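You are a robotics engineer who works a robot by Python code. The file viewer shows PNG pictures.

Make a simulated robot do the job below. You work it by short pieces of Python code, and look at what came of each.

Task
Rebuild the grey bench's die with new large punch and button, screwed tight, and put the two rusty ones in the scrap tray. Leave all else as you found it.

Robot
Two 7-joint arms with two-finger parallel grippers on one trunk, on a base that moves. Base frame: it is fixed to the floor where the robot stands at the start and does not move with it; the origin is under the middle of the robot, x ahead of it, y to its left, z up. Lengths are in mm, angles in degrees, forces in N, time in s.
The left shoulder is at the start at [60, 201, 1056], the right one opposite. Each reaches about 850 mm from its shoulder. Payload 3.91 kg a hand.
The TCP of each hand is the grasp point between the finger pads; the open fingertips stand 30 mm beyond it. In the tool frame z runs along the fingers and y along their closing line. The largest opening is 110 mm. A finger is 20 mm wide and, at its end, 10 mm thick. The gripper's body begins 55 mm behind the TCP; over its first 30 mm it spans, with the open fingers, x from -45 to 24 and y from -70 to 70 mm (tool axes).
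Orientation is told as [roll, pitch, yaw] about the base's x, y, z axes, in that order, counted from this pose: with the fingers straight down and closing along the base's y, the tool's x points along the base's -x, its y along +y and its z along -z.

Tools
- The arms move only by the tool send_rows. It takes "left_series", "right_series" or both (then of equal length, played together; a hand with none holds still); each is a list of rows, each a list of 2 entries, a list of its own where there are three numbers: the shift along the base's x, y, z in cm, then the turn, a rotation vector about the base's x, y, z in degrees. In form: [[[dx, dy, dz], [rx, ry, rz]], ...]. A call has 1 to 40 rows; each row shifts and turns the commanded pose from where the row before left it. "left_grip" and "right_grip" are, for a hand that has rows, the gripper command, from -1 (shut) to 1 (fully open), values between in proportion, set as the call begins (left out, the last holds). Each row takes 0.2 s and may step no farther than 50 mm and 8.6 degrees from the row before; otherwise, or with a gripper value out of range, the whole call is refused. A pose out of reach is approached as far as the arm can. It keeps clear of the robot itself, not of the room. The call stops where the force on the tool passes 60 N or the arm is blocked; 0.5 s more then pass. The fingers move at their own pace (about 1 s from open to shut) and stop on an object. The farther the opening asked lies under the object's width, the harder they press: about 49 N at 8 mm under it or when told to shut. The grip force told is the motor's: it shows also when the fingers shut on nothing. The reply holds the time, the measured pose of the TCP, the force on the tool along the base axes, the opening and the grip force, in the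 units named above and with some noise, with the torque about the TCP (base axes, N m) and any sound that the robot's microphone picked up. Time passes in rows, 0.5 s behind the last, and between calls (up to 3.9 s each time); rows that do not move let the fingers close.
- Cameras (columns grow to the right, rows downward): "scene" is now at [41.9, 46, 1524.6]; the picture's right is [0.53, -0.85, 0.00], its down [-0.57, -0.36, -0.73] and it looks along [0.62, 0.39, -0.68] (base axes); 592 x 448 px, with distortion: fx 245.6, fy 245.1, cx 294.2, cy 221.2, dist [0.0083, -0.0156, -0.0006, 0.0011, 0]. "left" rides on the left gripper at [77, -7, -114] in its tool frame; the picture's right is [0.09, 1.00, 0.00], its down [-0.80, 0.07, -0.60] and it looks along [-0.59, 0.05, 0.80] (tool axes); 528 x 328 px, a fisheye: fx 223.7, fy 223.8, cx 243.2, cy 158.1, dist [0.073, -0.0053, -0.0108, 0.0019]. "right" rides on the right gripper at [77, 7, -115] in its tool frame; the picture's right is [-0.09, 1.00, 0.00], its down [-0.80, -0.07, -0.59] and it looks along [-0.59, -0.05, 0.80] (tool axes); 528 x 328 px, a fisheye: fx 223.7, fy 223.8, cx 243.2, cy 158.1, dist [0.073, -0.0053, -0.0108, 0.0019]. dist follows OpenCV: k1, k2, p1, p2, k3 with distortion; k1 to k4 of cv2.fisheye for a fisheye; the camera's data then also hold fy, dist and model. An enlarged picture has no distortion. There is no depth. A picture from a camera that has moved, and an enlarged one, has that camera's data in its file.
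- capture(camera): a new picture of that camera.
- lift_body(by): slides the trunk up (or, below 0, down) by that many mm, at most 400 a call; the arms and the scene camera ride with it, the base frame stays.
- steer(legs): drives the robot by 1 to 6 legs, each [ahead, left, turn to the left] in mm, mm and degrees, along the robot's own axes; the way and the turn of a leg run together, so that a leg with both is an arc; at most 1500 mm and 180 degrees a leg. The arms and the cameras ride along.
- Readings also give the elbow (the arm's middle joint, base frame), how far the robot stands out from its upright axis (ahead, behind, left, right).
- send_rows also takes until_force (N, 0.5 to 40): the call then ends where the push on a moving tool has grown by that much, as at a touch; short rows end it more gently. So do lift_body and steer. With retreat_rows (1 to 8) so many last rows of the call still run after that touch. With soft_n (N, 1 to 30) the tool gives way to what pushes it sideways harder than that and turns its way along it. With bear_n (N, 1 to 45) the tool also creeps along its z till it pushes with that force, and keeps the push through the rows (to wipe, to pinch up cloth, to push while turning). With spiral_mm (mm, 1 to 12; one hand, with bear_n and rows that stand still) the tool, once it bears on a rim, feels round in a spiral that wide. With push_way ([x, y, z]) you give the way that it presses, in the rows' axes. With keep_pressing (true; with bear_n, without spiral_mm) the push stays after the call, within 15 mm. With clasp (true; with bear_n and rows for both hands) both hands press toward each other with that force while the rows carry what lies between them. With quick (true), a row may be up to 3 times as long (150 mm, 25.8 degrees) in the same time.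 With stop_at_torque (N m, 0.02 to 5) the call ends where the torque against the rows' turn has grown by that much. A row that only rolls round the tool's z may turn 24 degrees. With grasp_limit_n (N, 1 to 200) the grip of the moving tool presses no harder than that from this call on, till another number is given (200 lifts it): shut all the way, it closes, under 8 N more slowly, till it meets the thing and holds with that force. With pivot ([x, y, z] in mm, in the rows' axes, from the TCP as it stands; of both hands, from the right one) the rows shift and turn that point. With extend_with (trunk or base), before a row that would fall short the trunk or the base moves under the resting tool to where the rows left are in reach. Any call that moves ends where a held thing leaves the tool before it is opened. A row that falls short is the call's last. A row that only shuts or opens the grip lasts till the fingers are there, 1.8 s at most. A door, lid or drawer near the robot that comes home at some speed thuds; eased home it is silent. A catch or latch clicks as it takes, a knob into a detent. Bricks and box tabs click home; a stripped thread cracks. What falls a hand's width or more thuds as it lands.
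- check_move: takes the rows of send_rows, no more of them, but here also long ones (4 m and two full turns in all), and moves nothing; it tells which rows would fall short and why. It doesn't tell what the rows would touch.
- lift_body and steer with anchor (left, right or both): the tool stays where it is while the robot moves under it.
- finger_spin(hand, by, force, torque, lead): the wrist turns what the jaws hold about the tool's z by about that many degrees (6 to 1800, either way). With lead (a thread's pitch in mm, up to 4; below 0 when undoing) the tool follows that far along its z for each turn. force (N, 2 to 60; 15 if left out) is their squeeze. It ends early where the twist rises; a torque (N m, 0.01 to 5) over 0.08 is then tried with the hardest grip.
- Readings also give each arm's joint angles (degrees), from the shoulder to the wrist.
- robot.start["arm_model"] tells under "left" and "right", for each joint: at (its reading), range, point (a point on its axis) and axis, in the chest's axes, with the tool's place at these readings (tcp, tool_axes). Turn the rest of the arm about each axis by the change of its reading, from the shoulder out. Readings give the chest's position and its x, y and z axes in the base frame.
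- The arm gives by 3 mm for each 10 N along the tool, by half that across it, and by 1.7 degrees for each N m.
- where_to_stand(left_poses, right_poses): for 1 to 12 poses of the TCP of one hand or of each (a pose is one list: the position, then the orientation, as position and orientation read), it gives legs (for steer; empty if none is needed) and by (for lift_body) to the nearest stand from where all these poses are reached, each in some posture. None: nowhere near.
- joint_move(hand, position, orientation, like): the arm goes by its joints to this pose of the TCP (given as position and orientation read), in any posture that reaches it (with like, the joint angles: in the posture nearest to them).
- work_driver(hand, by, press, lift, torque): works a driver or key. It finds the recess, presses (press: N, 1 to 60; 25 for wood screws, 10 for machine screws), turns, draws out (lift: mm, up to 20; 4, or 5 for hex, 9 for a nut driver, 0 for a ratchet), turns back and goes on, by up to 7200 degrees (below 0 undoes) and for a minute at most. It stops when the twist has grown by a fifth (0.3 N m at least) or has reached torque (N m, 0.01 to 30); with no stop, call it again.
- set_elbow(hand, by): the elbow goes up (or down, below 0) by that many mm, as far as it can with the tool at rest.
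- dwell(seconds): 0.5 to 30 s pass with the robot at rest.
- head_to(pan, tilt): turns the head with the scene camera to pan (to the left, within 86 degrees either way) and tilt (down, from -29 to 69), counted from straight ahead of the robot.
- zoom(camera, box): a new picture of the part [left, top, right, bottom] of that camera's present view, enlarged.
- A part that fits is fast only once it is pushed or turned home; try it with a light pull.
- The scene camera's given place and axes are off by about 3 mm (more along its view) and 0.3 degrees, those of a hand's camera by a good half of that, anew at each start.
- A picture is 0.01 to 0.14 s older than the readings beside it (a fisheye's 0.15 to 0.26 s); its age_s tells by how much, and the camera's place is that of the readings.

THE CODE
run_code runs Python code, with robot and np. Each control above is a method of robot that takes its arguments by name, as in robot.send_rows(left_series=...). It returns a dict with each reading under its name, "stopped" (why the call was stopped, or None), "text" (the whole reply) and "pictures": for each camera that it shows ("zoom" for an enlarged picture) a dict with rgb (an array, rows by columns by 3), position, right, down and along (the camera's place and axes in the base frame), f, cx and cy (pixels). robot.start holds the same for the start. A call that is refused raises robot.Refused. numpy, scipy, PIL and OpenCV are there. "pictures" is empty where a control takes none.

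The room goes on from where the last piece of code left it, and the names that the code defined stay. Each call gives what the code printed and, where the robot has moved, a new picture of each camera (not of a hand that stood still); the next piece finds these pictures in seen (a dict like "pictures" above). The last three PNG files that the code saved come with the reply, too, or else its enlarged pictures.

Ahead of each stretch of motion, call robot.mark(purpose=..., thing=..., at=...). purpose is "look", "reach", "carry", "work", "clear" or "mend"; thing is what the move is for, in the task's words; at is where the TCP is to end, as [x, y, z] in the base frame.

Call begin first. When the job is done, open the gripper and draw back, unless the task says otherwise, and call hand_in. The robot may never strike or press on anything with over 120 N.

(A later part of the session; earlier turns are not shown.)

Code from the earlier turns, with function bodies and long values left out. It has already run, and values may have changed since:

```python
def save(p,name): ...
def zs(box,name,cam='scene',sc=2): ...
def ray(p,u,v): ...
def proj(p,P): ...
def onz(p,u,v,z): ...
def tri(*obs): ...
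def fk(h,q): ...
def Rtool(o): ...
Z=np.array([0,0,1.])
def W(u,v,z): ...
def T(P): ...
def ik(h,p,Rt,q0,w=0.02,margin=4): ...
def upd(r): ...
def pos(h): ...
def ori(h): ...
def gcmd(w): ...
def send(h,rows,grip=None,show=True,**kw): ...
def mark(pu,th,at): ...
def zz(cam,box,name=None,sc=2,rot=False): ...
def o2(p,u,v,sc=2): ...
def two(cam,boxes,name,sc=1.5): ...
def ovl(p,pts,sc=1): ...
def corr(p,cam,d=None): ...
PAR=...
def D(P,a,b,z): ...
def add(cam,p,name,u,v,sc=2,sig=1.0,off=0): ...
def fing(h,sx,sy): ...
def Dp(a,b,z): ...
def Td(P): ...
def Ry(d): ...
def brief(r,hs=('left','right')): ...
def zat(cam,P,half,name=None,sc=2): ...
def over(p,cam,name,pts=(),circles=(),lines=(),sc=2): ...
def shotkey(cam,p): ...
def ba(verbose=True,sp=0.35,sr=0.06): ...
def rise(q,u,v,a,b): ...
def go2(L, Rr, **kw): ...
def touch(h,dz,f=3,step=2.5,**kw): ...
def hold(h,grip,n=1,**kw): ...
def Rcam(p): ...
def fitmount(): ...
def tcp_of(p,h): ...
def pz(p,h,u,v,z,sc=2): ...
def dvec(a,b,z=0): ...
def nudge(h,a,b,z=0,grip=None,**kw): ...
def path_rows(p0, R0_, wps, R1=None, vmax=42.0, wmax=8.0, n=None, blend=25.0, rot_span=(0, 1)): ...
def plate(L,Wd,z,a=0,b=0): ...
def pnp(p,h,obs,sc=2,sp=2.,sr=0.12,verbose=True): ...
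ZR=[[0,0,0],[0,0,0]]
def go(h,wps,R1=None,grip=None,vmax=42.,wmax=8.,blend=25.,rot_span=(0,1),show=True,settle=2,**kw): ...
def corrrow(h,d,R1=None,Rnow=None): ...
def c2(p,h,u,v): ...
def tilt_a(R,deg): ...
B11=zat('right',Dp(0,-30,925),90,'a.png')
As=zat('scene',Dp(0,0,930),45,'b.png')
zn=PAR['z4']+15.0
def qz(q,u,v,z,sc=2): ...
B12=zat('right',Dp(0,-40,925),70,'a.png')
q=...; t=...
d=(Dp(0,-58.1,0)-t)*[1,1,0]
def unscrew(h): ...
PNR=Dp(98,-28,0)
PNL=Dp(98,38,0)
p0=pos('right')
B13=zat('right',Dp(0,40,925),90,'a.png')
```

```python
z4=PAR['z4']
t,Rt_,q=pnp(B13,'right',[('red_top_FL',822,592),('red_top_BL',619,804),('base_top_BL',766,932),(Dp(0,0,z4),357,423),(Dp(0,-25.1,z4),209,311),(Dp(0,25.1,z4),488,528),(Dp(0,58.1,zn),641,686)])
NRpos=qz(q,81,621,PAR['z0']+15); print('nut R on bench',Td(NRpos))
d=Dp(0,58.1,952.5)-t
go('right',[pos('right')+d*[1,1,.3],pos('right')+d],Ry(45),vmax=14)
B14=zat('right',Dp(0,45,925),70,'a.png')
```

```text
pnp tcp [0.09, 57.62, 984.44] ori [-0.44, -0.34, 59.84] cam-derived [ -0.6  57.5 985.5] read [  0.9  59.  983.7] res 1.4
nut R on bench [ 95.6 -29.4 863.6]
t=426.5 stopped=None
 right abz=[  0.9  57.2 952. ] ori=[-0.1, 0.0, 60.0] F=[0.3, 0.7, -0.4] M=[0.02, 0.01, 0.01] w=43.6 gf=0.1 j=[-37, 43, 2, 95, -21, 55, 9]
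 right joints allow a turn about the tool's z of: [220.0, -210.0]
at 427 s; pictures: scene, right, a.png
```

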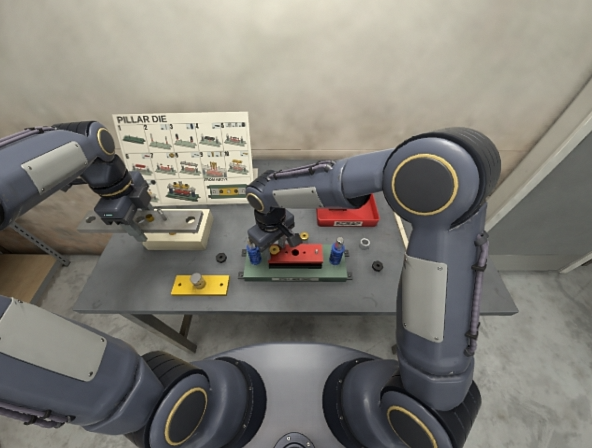

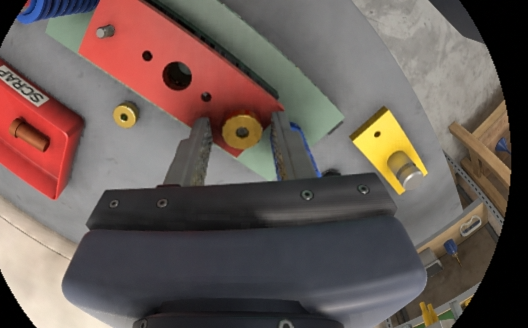

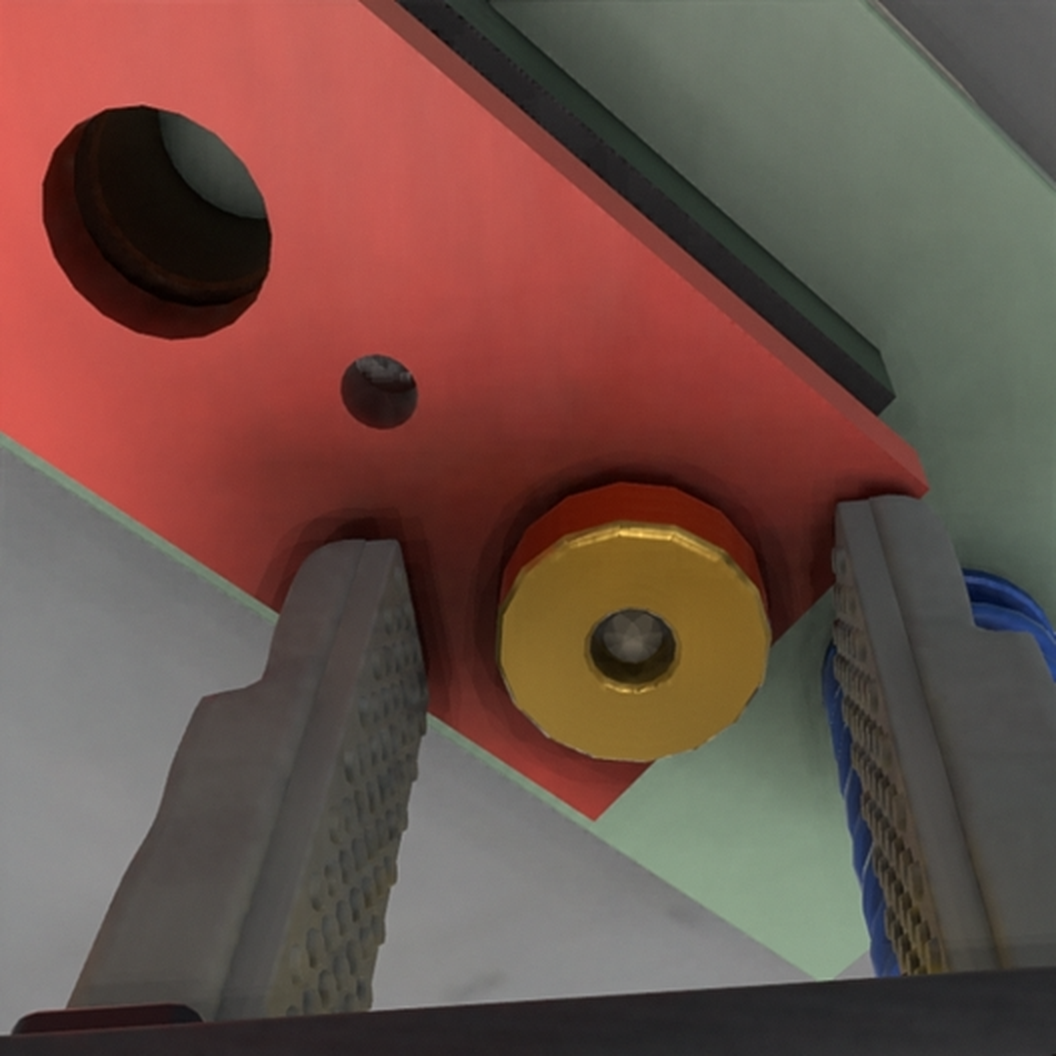

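```python
t,Rt_,q=pnp(B14,'right',[('red_top_FL',930,490),('red_top_BL',596,821),('blk_top_FL',896,397),(Dp(0,0,z4),157,223),(Dp(0,25.1,z4),379,392),(Dp(0,58.1,zn),633,651)])
d=(Dp(0,58.1,0)-t)*[1,1,0]
mark('work','left brass nut',Dp(0,58.1,958))
if np.linalg.norm(d)>0.9: send('right',[corrrow('right',d)])
r=unscrew('right')
N2=zat('right',pos('right')-Z*20,60,'a.png')
```

```text
pnp tcp [1.18, 58.1, 951.88] ori [-0.18, 0.2, 59.87] cam-derived [ -0.2  55.9 951.7] read [  0.9  57.2 952. ] res 0.9
t=426.9 stopped=None
 right abz=[  0.3  57.2 952.7] ori=[-0.1, 0.0, 60.0] F=[0.0, 0.4, -0.3] M=[-0.02, -0.02, 0.01] w=43.6 gf=0.1 j=[-37, 43, 2, 95, -21, 55, 9]
 right joints allow a turn about the tool's z of: [220.0, -210.0]
t=500.4 stopped=None
 right abz=[  0.2  58.2 957.4] ori=[0.3, -0.6, -110.2] F=[0.4, 0.1, -0.4] M=[-0.02, 0.0, -0.01] w=41.6 gf=0.0 j=[-12, 51, 41, 95, -49, 69, -160]
 fingers rolled: -1090.0 | strokes: 7
t=530.1 stopped=it has come off its thread and is still held
 right abz=[ -0.2  58.7 963.1] ori=[0.3, -0.8, -110.1] F=[0.6, 0.1, 0.2] M=[0.0, -0.02, -0.03] w=26.5 gf=18.3 j=[-12, 50, 41, 94, -48, 70, -160]
 fingers rolled: -360.0 | strokes: 3 | stopped: it has come off its thread and is still held
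at 530 s; pictures: scene, right, a.png
```

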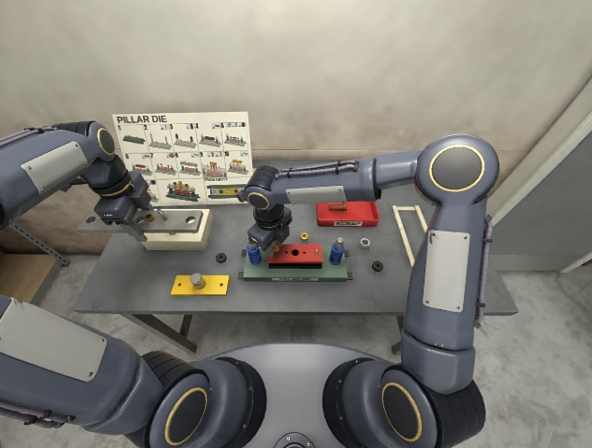

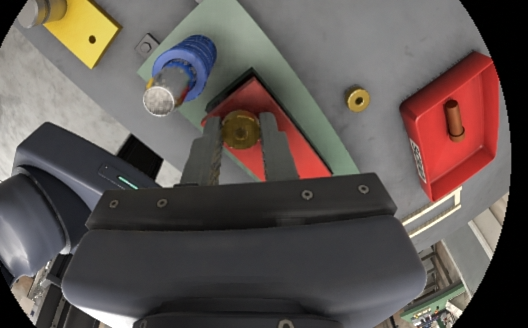

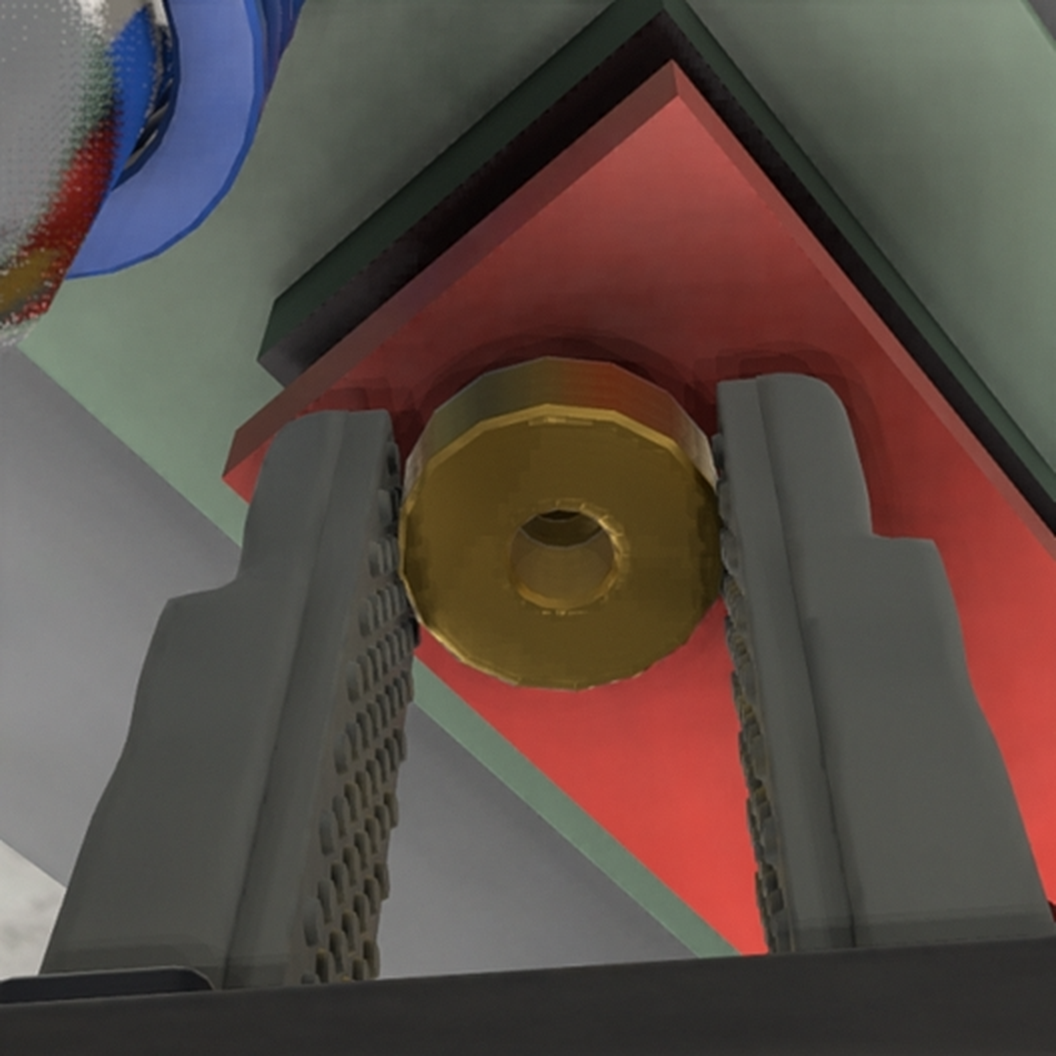

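```python
mark('carry','left brass nut',PNL+Z*884)
p0=pos('right')
go('right',[p0+Z*30,PNL+Z*985,PNL+Z*893],Ry(160),blend=22,rot_span=(0.12,0.9),settle=0,vmax=30)
r=touch('right',-16,f=3,step=2)
NLrest=(pos('right').copy(),ori('right').copy())
mark('clear','left brass nut',PNL+Z*960)
hold('right',44,show=False)
mark('reach','red stripper plate',Dp(0,0,940.5))
p0=pos('right')
send('right',path_rows(p0,ori('right'),[p0+Z*100,Dp(0,0,992),Dp(0,0,972)],Ry(90),blend=30,rot_span=(0.15,0.9))+[ZR,ZR],grip=74)
B15=zat('right',Dp(0,-15,918),100,'a.png')
sp=seen['scene']
print('frame',[Td(onz(corr(sp,'scene'),u,v,852)) for u,v in [(392,207),(420,299)]],'table edge',Td(onz(corr(sp,'scene'),380,311,849)))
```

```text
t=533.4 stopped=None
 right abz=[ 97.7  40.6 893.8] ori=[0.3, 0.1, 175.1] F=[-0.3, -0.4, -0.2] M=[-0.02, 0.02, 0.01] w=26.3 gf=46.8 j=[-15, 59, 21, 79, -42, 62, -104]
 right joints allow a turn about the tool's z of: [340.0, -80.0]
t=535.4 stopped=stopped in row 7 (right hand): the force on the tool changed by as much as was asked; the commanded pose now lies on the row's line, as far along as the tool got
 right abz=[ 99.   37.2 884.2] ori=[0.3, 0.2, 175.1] F=[0.5, 0.3, 0.1] M=[0.0, 0.01, 0.01] w=26.3 gf=46.5 j=[-15, 59, 21, 80, -42, 60, -104]
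 right joints allow a turn about the tool's z of: [340.0, -80.0] | stopped in row 7 (right hand): the force on the tool changed by as much as was asked; the commanded pose now lies on the row's line, as far along as the tool got
t=539.4 stopped=None
 right abz=[ -1.5  -0.2 971.1] ori=[-0.1, 0.2, 105.2] F=[-0.1, -0.1, -0.2] M=[-0.03, -0.01, 0.02] w=74.1 gf=0.1 j=[-26, 35, 11, 102, -27, 57, -36]
 right joints allow a turn about the tool's z of: [280.0, -160.0]
frame [array([ 227.9, -344.1,  852. ]), array([-105.5, -340.3,  852. ])] table edge [-137.4 -225.5  849. ]
at 539 s; pictures: scene, right, a.png
```

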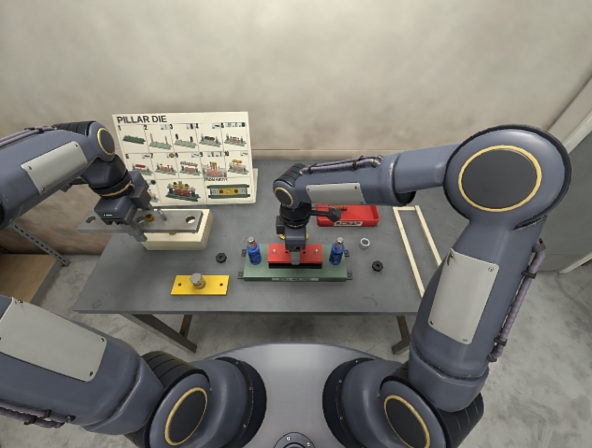

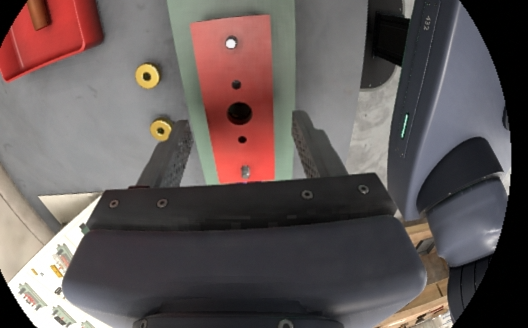

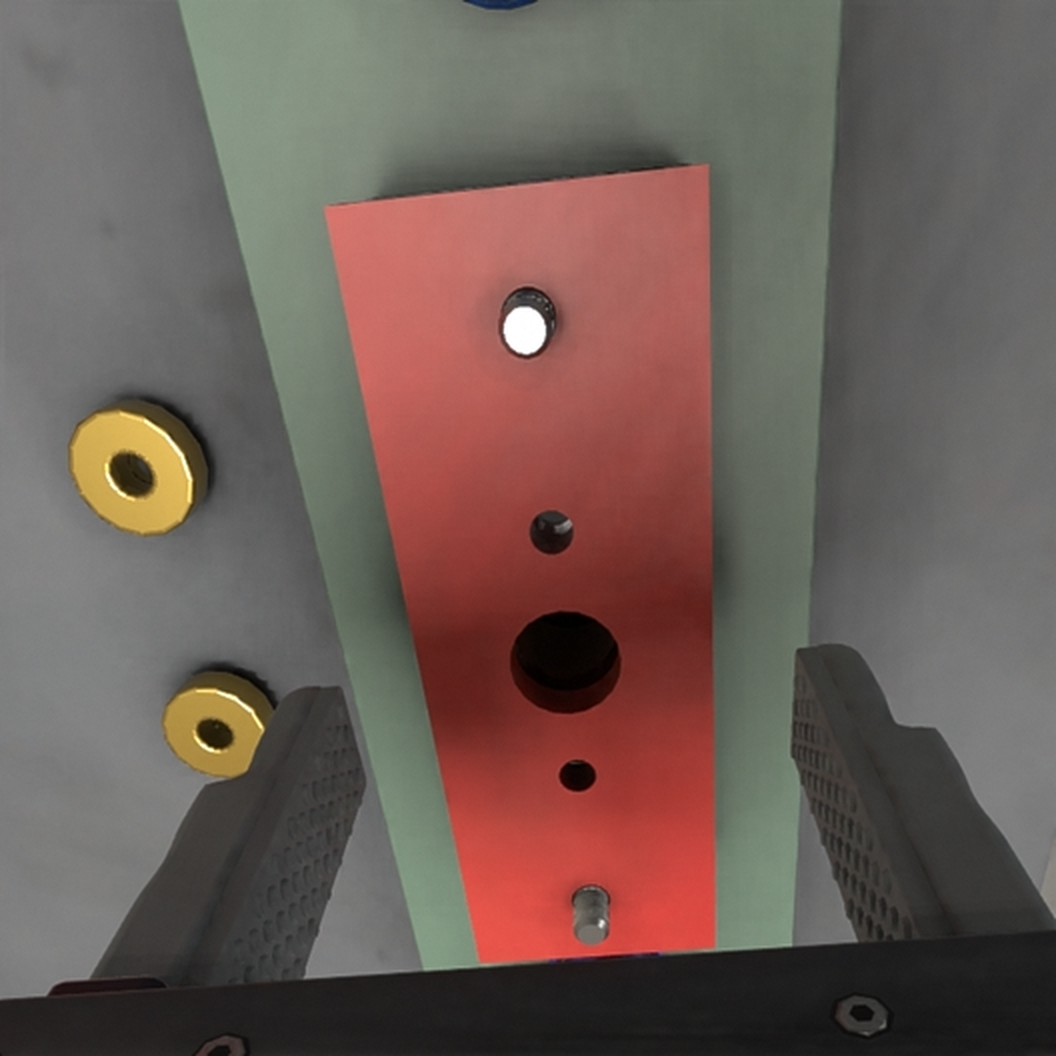

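```python
t,Rt_,q=pnp(B15,'right',[('red_top_BR',325,207),('red_top_FR',709,164),('red_top_BL',480,963),('red_top_FL',716,949),(Dp(0,0,z4),566,663),(Dp(0,-25.1,z4),551,532),(Dp(0,25.1,z4),577,775)])
print('studs',rise(q,524,331,0,-58.1),rise(q,592,930,0,58.1))
NRpos=qz(q,131,474,PAR['z0']+15); NLpos=qz(q,216,735,PAR['z0']+15); print(Td(NRpos),Td(NLpos))
d=Dp(0,0,940.5)-t
go('right',[pos('right')+d*[1,1,.3],pos('right')+d],Ry(90),vmax=14,settle=0)
hold('right',0,n=3)
RREF=zat('right',Dp(0,-15,918),100,'a.png'); Rseat=(pos('right').copy(),ori('right').copy())
PR=Dp(-88,-252,0)
mark('carry','red stripper plate',PR+Z*881)
r=go('right',[pos('right')+Z*30],None,vmax=7,until_force=22)
RS1=zat('scene',Dp(0,0,930),45,'b.png'); R1pose=(pos('right').copy(),ori('right').copy())
R2=zat('right',Dp(0,-15,948),100,'c.png')
```

```text
pnp tcp [-1.56, -0.12, 970.88] ori [-0.14, 0.41, 105.07] cam-derived [ -4.4  -1.2 971.3] read [ -1.5  -0.2 971.1] res 1.2
studs [  0.1 -58.1 931.2] [ -0.2  58.1 928.3]
[ 95.9 -29.4 863.6] [ 97.8  37.1 863.6]
t=540.5 stopped=None
 right abz=[  1.6   1.  941.4] ori=[0.0, 0.0, 104.6] F=[0.6, -0.5, 0.0] M=[-0.01, 0.04, 0.0] w=74.1 gf=0.1 j=[-25, 39, 9, 103, -29, 53, -35]
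 right joints allow a turn about the tool's z of: [280.0, -160.0]
t=541.9 stopped=None
 right abz=[  0.1   1.1 941.5] ori=[0.3, 0.2, 104.7] F=[-2.8, -1.6, -1.5] M=[0.09, 0.11, 0.0] w=56.0 gf=48.5 j=[-25, 39, 9, 103, -28, 53, -35]
 right joints allow a turn about the tool's z of: [280.0, -160.0]
t=544.1 stopped=None
 right abz=[  1.5   1.  971. ] ori=[0.1, 0.3, 104.7] F=[-0.7, 0.3, -5.5] M=[0.02, 0.03, -0.01] w=56.0 gf=48.8 j=[-26, 36, 11, 101, -27, 58, -36]
 right joints allow a turn about the tool's z of: [280.0, -160.0]
at 544 s; pictures: scene, right, a.png, b.png, c.png
```

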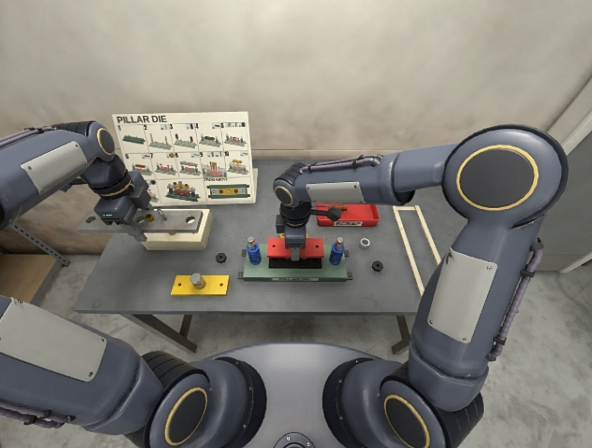

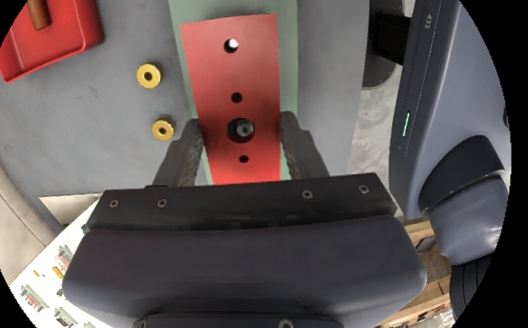

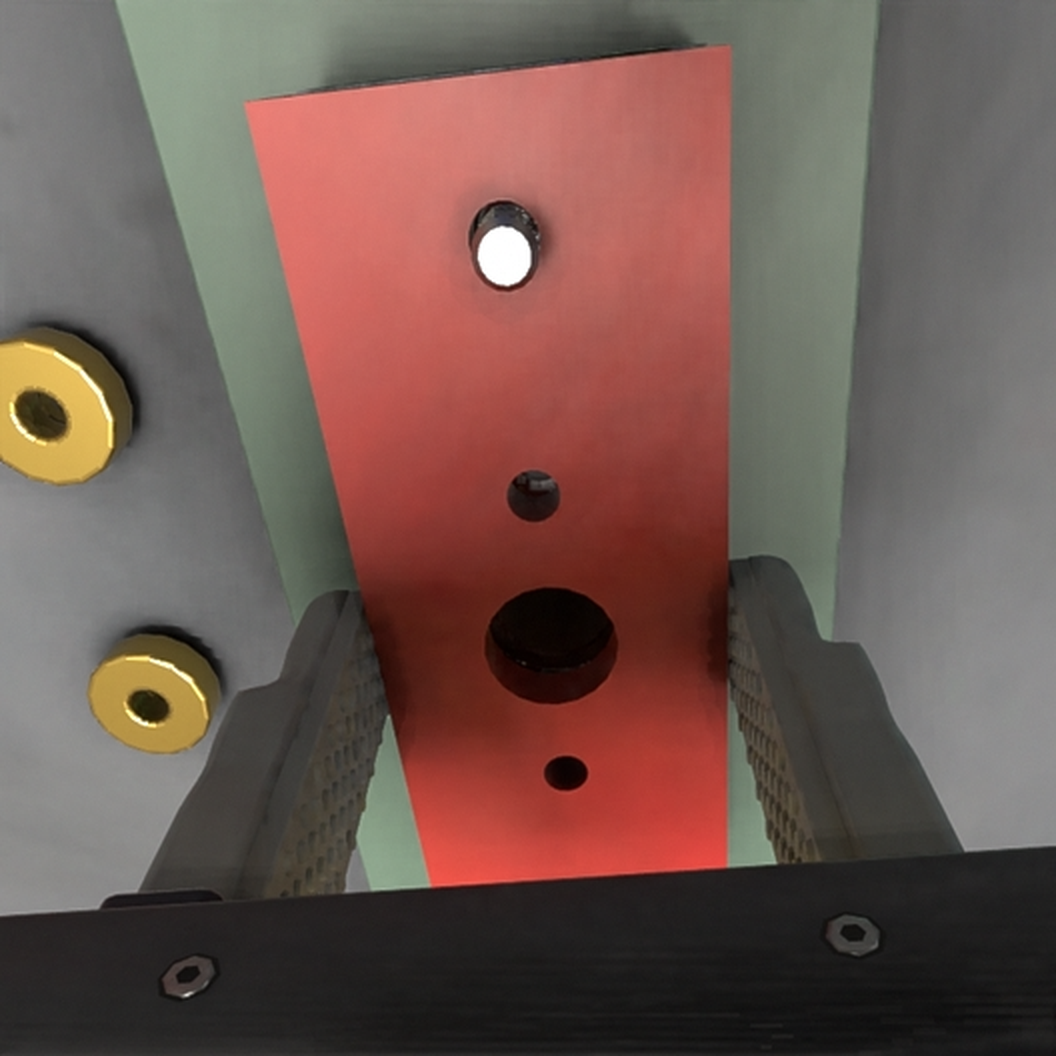

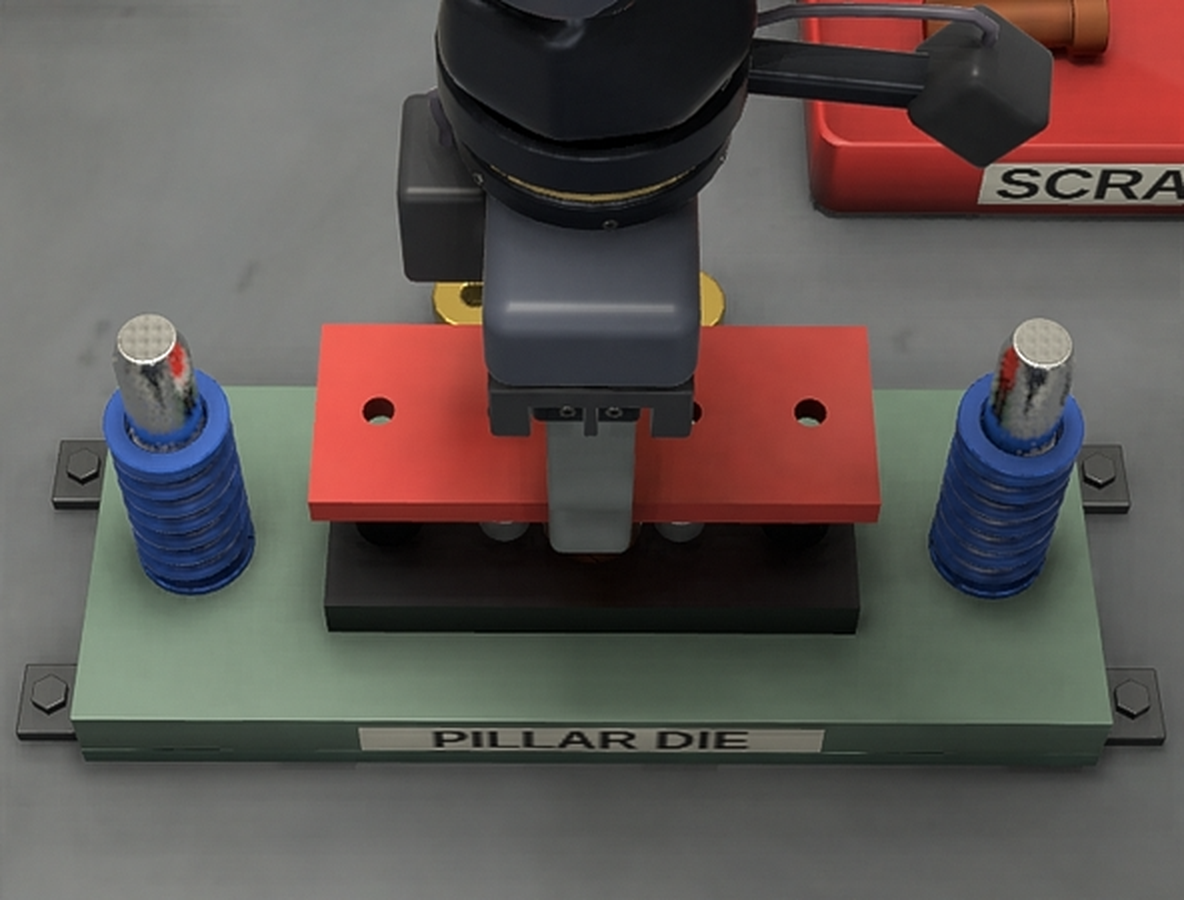

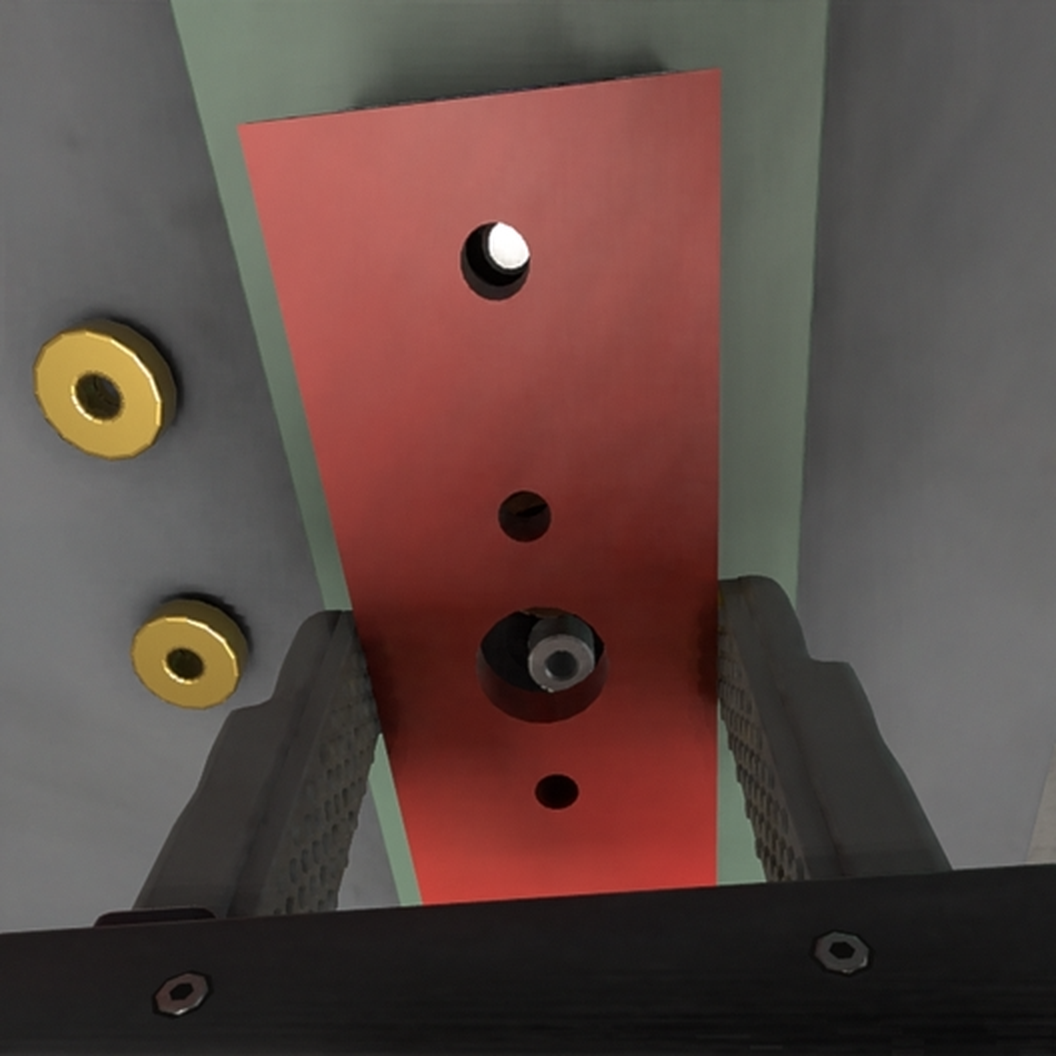

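```python
p0=pos('right')
go('right',[Dp(-92,-8,982),Dp(-88,-252,965),PR+Z*892],Ry(90),blend=35,settle=0,vmax=36)
r=touch('right',-18,f=3.5,step=2)
Rrest=(pos('right').copy(),ori('right').copy())
D0=zat('scene',Dp(0,0,900),24,'a.png')
R3=zat('right',pos('right')+dvec(0,-15,-22),100,'b.png')
```

```text
t=547.2 stopped=None
 right abz=[ -88.7 -251.3  892.5] ori=[0.0, -0.2, 104.9] F=[0.3, -0.1, -6.1] M=[0.03, -0.04, 0.01] w=55.9 gf=49.3 j=[3, 16, -5, 133, -35, 32, -68]
 right joints allow a turn about the tool's z of: [340.0, -110.0]
t=549.1 stopped=stopped in row 7 (right hand): the force on the tool changed by as much as was asked; the commanded pose now lies on the row's line, as far along as the tool got
 right abz=[ -88.4 -252.4  881.9] ori=[0.1, 0.0, 104.7] F=[0.5, -0.6, -5.6] M=[-0.06, 0.01, -0.01] w=55.9 gf=48.7 j=[3, 18, -6, 133, -37, 30, -66]
 right joints allow a turn about the tool's z of: [340.0, -120.0] | stopped in row 7 (right hand): the force on the tool changed by as much as was asked; the commanded pose now lies on the row's line, as far along as the tool got
at 549 s; pictures: scene, right, a.png, b.png
```

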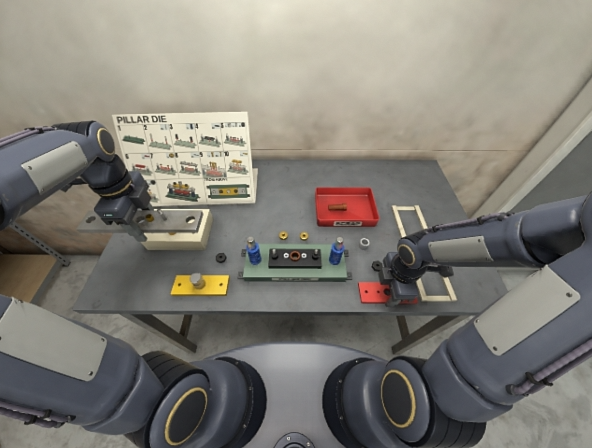

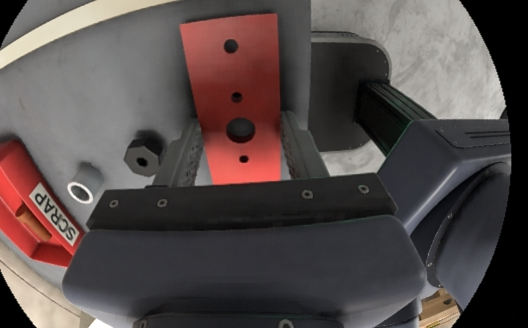

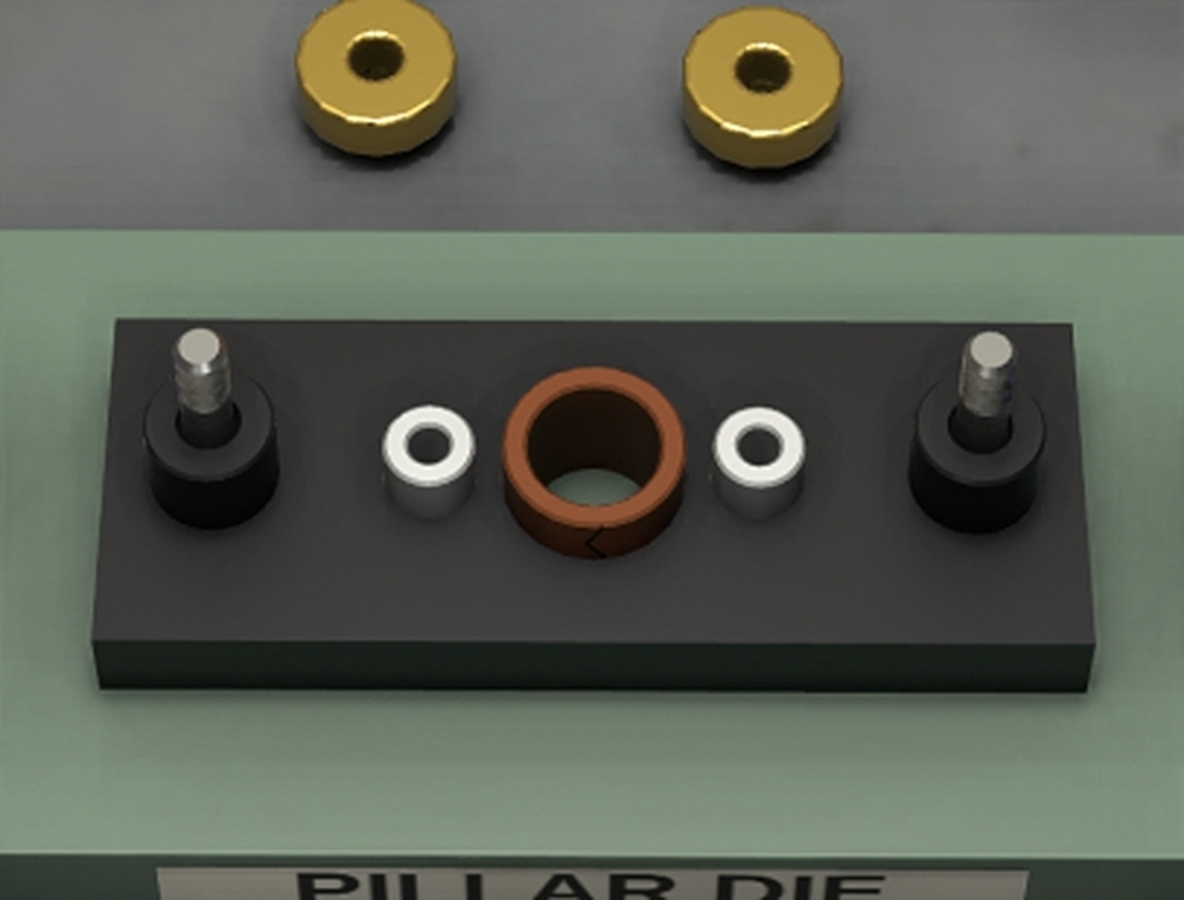

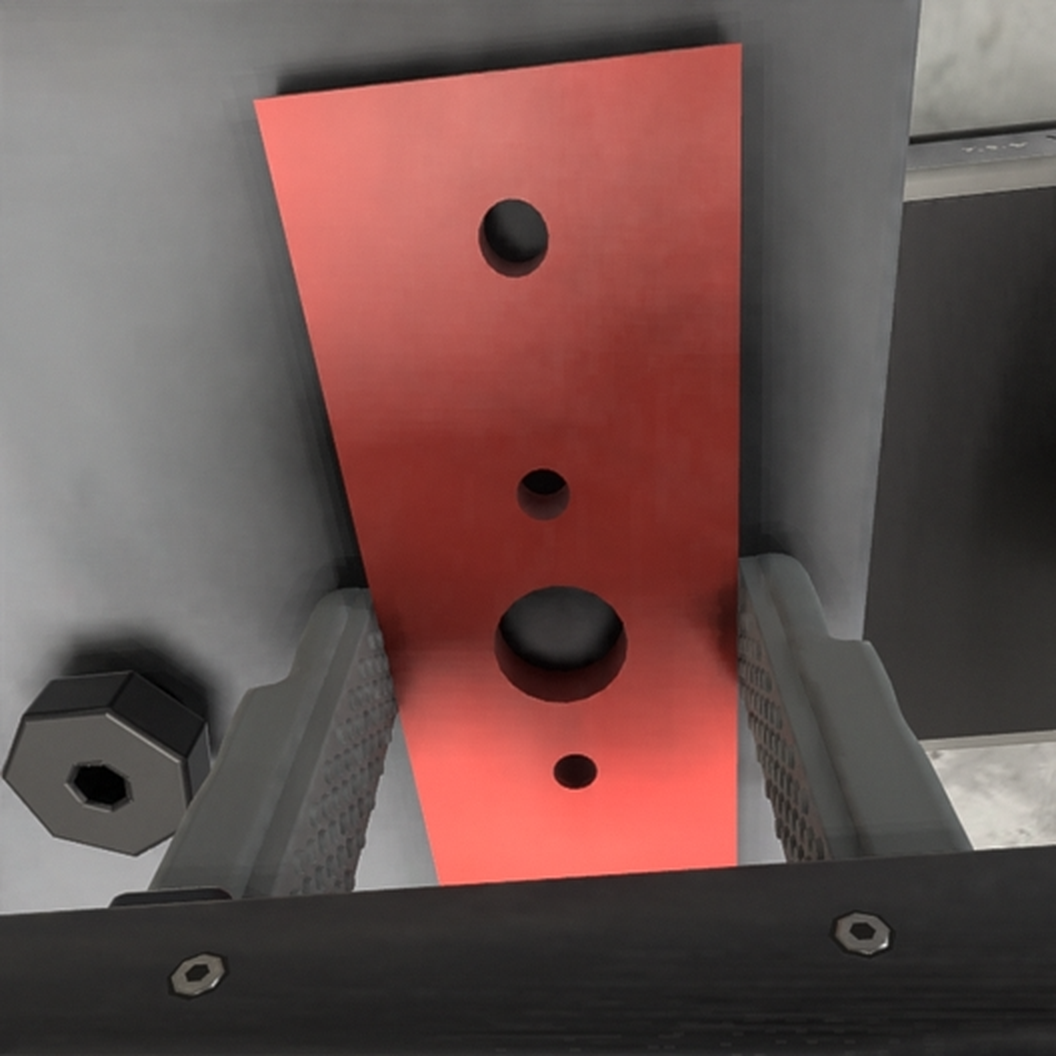

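```python
mark('clear','red stripper plate',PR+Z*960)
send('right',[[[0,0,-0.05],[0,0,0]],ZR],grip=70)
mark('reach','rusty large button',Dp(0,0,924.5))
p0=pos('right')
r=send('right',path_rows(p0,ori('right'),[p0+Z*40],None,n=2),show=False) if False else None
rows=path_rows(p0,ori('right'),[p0+Z*115,Dp(-80,-30,1000),Dp(0,0,985),Dp(0,0,955)],Ry(90),blend=40)
send('right',rows[:4],show=False) if False else None
send('right',rows+[ZR,ZR])
B16=zat('right',Dp(0,-15,900),95,'a.png')
```

```text
t=549.9 stopped=None
 right abz=[ -90.1 -253.8  881.3] ori=[0.1, -0.1, 105.3] F=[1.2, 0.6, -0.3] M=[-0.01, 0.0, -0.03] w=69.9 gf=0.0 j=[3, 18, -6, 133, -37, 30, -67]
 right joints allow a turn about the tool's z of: [340.0, -120.0]
t=553.1 stopped=None
 right abz=[  3.1   0.2 955.1] ori=[-0.2, 0.0, 104.8] F=[0.0, -0.8, 0.3] M=[-0.01, -0.04, 0.05] w=69.9 gf=0.0 j=[-24, 37, 12, 102, -29, 55, -34]
 right joints allow a turn about the tool's z of: [280.0, -160.0]
at 553 s; pictures: scene, right, a.png
```

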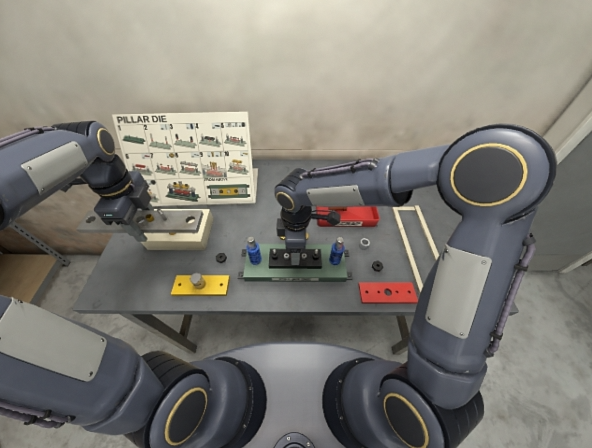

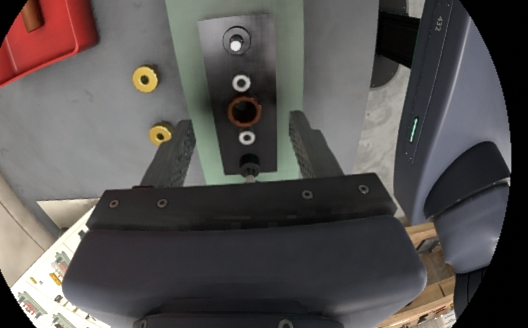

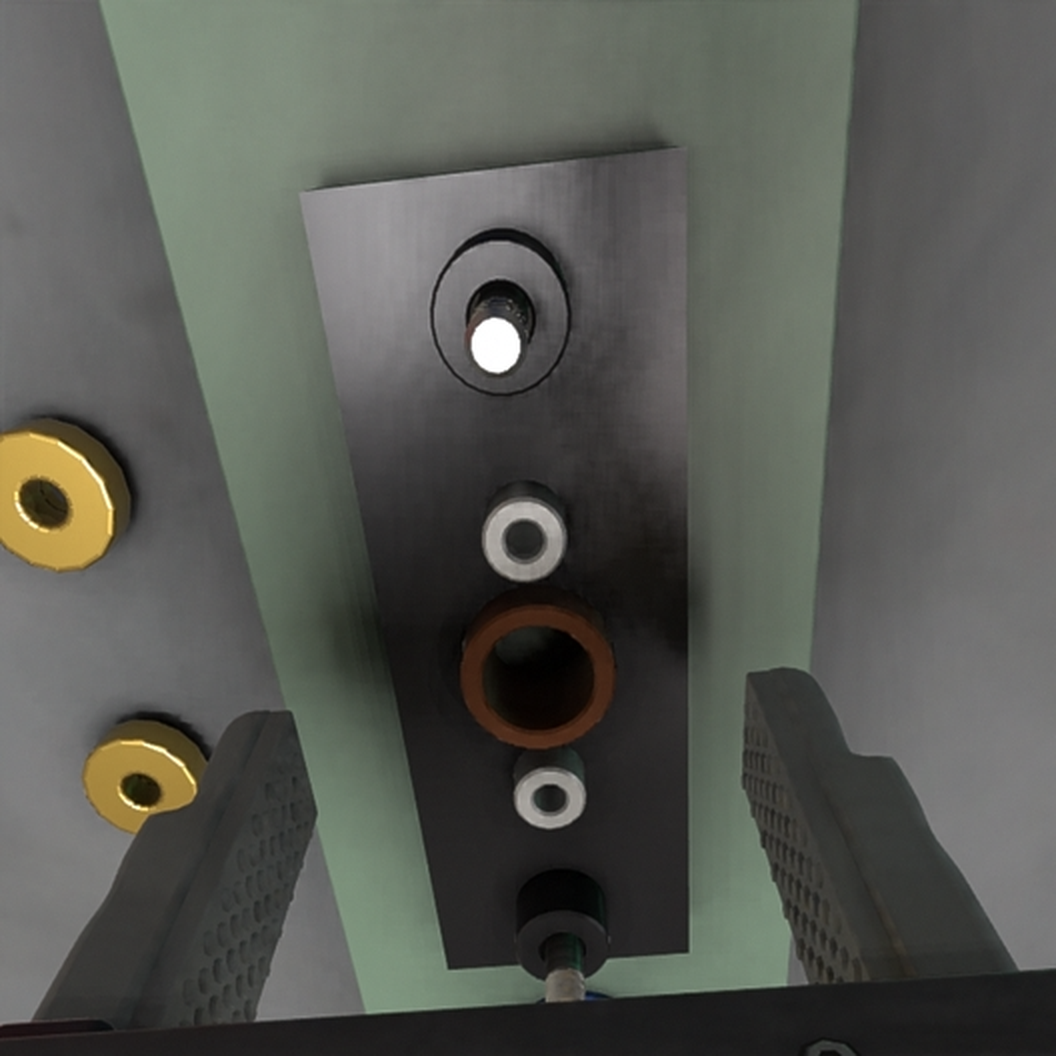

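```python
z2=PAR['z2']; zb=z2+9.7
t,Rt_,q=pnp(B16,'right',[('blk_top_BR',299,192),('blk_top_FR',686,147),('blk_top_BL',448,969),('blk_top_FL',689,952)])
print('button',Td(qz(q,538,677,zb)),'small',Td(qz(q,524,540,zb)),Td(qz(q,550,798,zb)),'edge',Td(qz(q,461,677,zb)),Td(qz(q,615,675,zb)),'stud',rise(q,496,345,0,-58.1))
d=Dp(0,0,924.5)-t
go('right',[pos('right')+d*[1,1,.3],pos('right')+d],Ry(90),vmax=12,grip=40,settle=1)
B17=zat('right',Dp(0,-15,900),95,'a.png')
```

```text
pnp tcp [2.28, -0.03, 955.82] ori [-0.28, -0.07, 104.74] cam-derived [  2.1  -0.5 955.6] read [  3.1   0.2 955.1] res 1.1
button [ -0.1  -0.7 901.8] small [  0.  -25.2 901.8] [ -0.1  24.8 901.8] edge [ 13.7  -2.  901.8] [-13.8   0.2 901.8] stud [ -0.1 -58.1 929.3]
t=554.3 stopped=None
 right abz=[ -1.6   1.2 924.7] ori=[0.0, -0.3, 105.2] F=[-0.6, -0.1, -0.8] M=[0.01, 0.05, -0.01] w=39.6 gf=0.0 j=[-23, 41, 11, 104, -31, 50, -33]
 right joints allow a turn about the tool's z of: [280.0, -160.0]
at 554 s; pictures: scene, right, a.png
```

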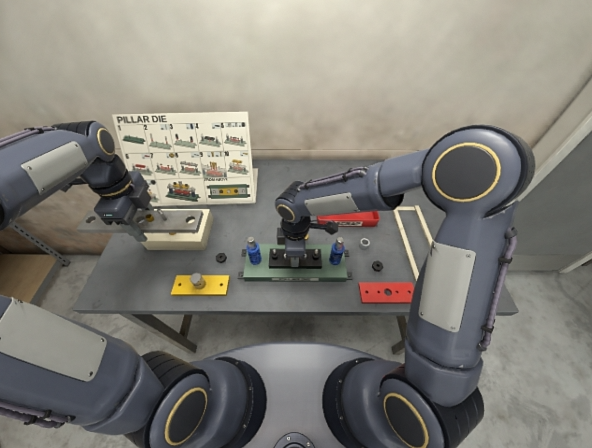

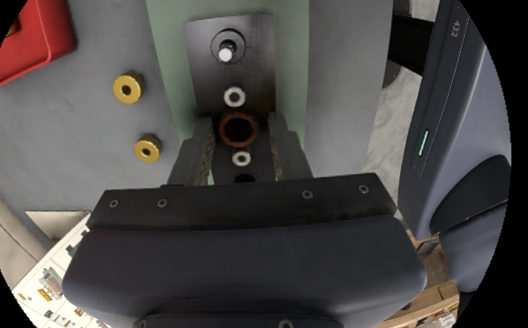

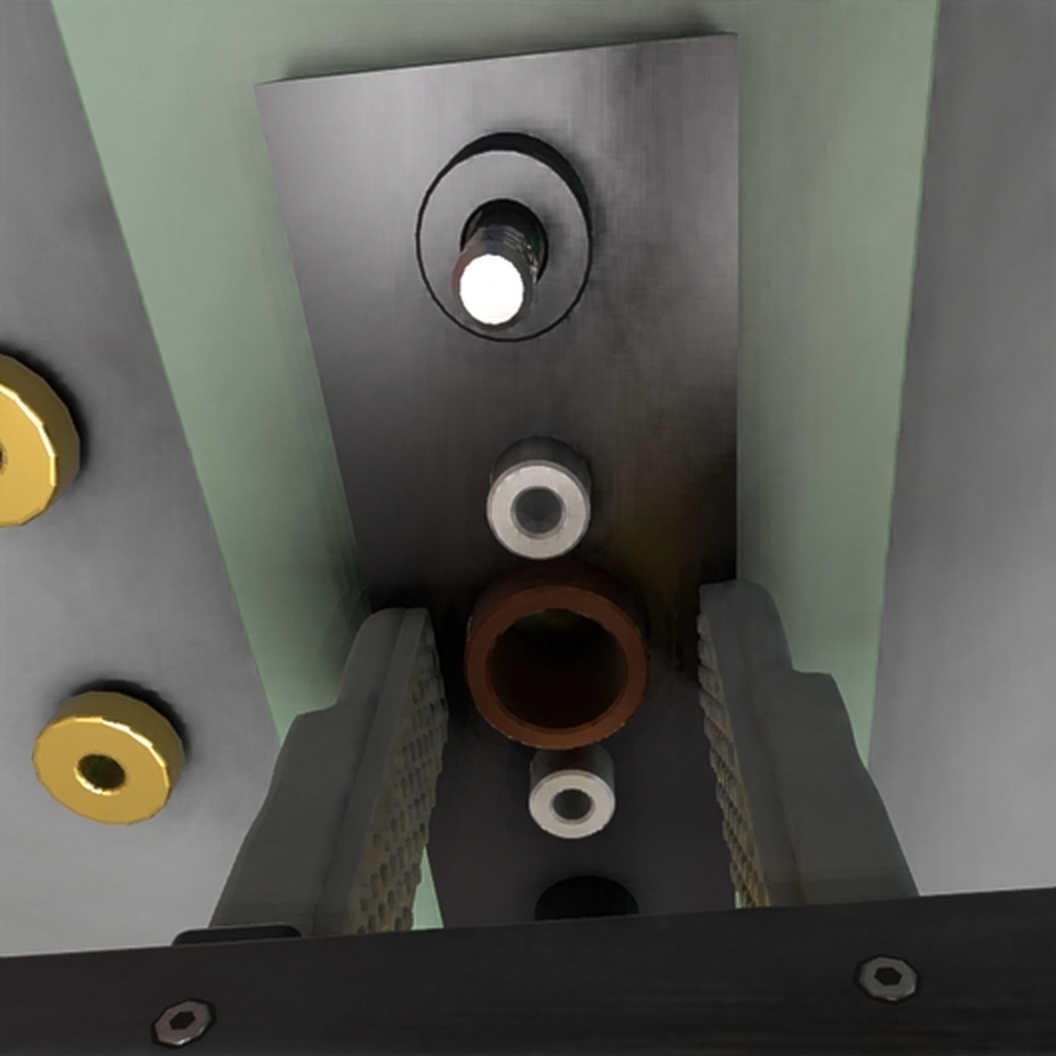

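```python
t,Rt_,q=pnp(B17,'right',[('blk_top_BR',256,86),('blk_top_FR',737,33),(Dp(0,-25.1,zb),538,510),(Dp(0,24.9,zb),572,804),(Dp(0,-0.3,zb),556,668)])
d=(Dp(0,-0.2,0)-t)*[1,1,0]*0.8
send('right',[corrrow('right',d),ZR,ZR],grip=0)
BREF=zat('right',Dp(0,-15,900),95,'b.png'); Bseat=(pos('right').copy(),ori('right').copy())
mark('carry','rusty large button',Dp(200,-225,898))
r=go('right',[pos('right')+Z*26],None,vmax=5,until_force=7)
D1=zat('scene',Dp(0,0,900),24,'a.png')
B18=zat('right',Dp(0,-15,915),95,'c.png')
```

```text
pnp tcp [-1.85, 0.62, 925.1] ori [-0.01, -0.27, 105.21] cam-derived [ -2.8  -0.3 924.2] read [ -1.6   1.2 924.7] res 1.0
t=555.3 stopped=None
 right abz=[ -0.4   1.8 925.4] ori=[0.0, -0.2, 105.2] F=[0.7, 0.1, -0.6] M=[-0.01, -0.03, 0.0] w=26.9 gf=48.9 j=[-23, 41, 11, 104, -31, 50, -33]
 right joints allow a turn about the tool's z of: [280.0, -160.0]
t=557.7 stopped=None
 right abz=[  1.6   0.1 950.4] ori=[0.0, -0.2, 105.2] F=[-0.4, 0.4, -1.4] M=[0.05, -0.03, -0.02] w=26.8 gf=48.9 j=[-23, 38, 12, 103, -29, 54, -34]
 right joints allow a turn about the tool's z of: [280.0, -160.0]
at 558 s; pictures: scene, right, b.png, a.png, c.png
```

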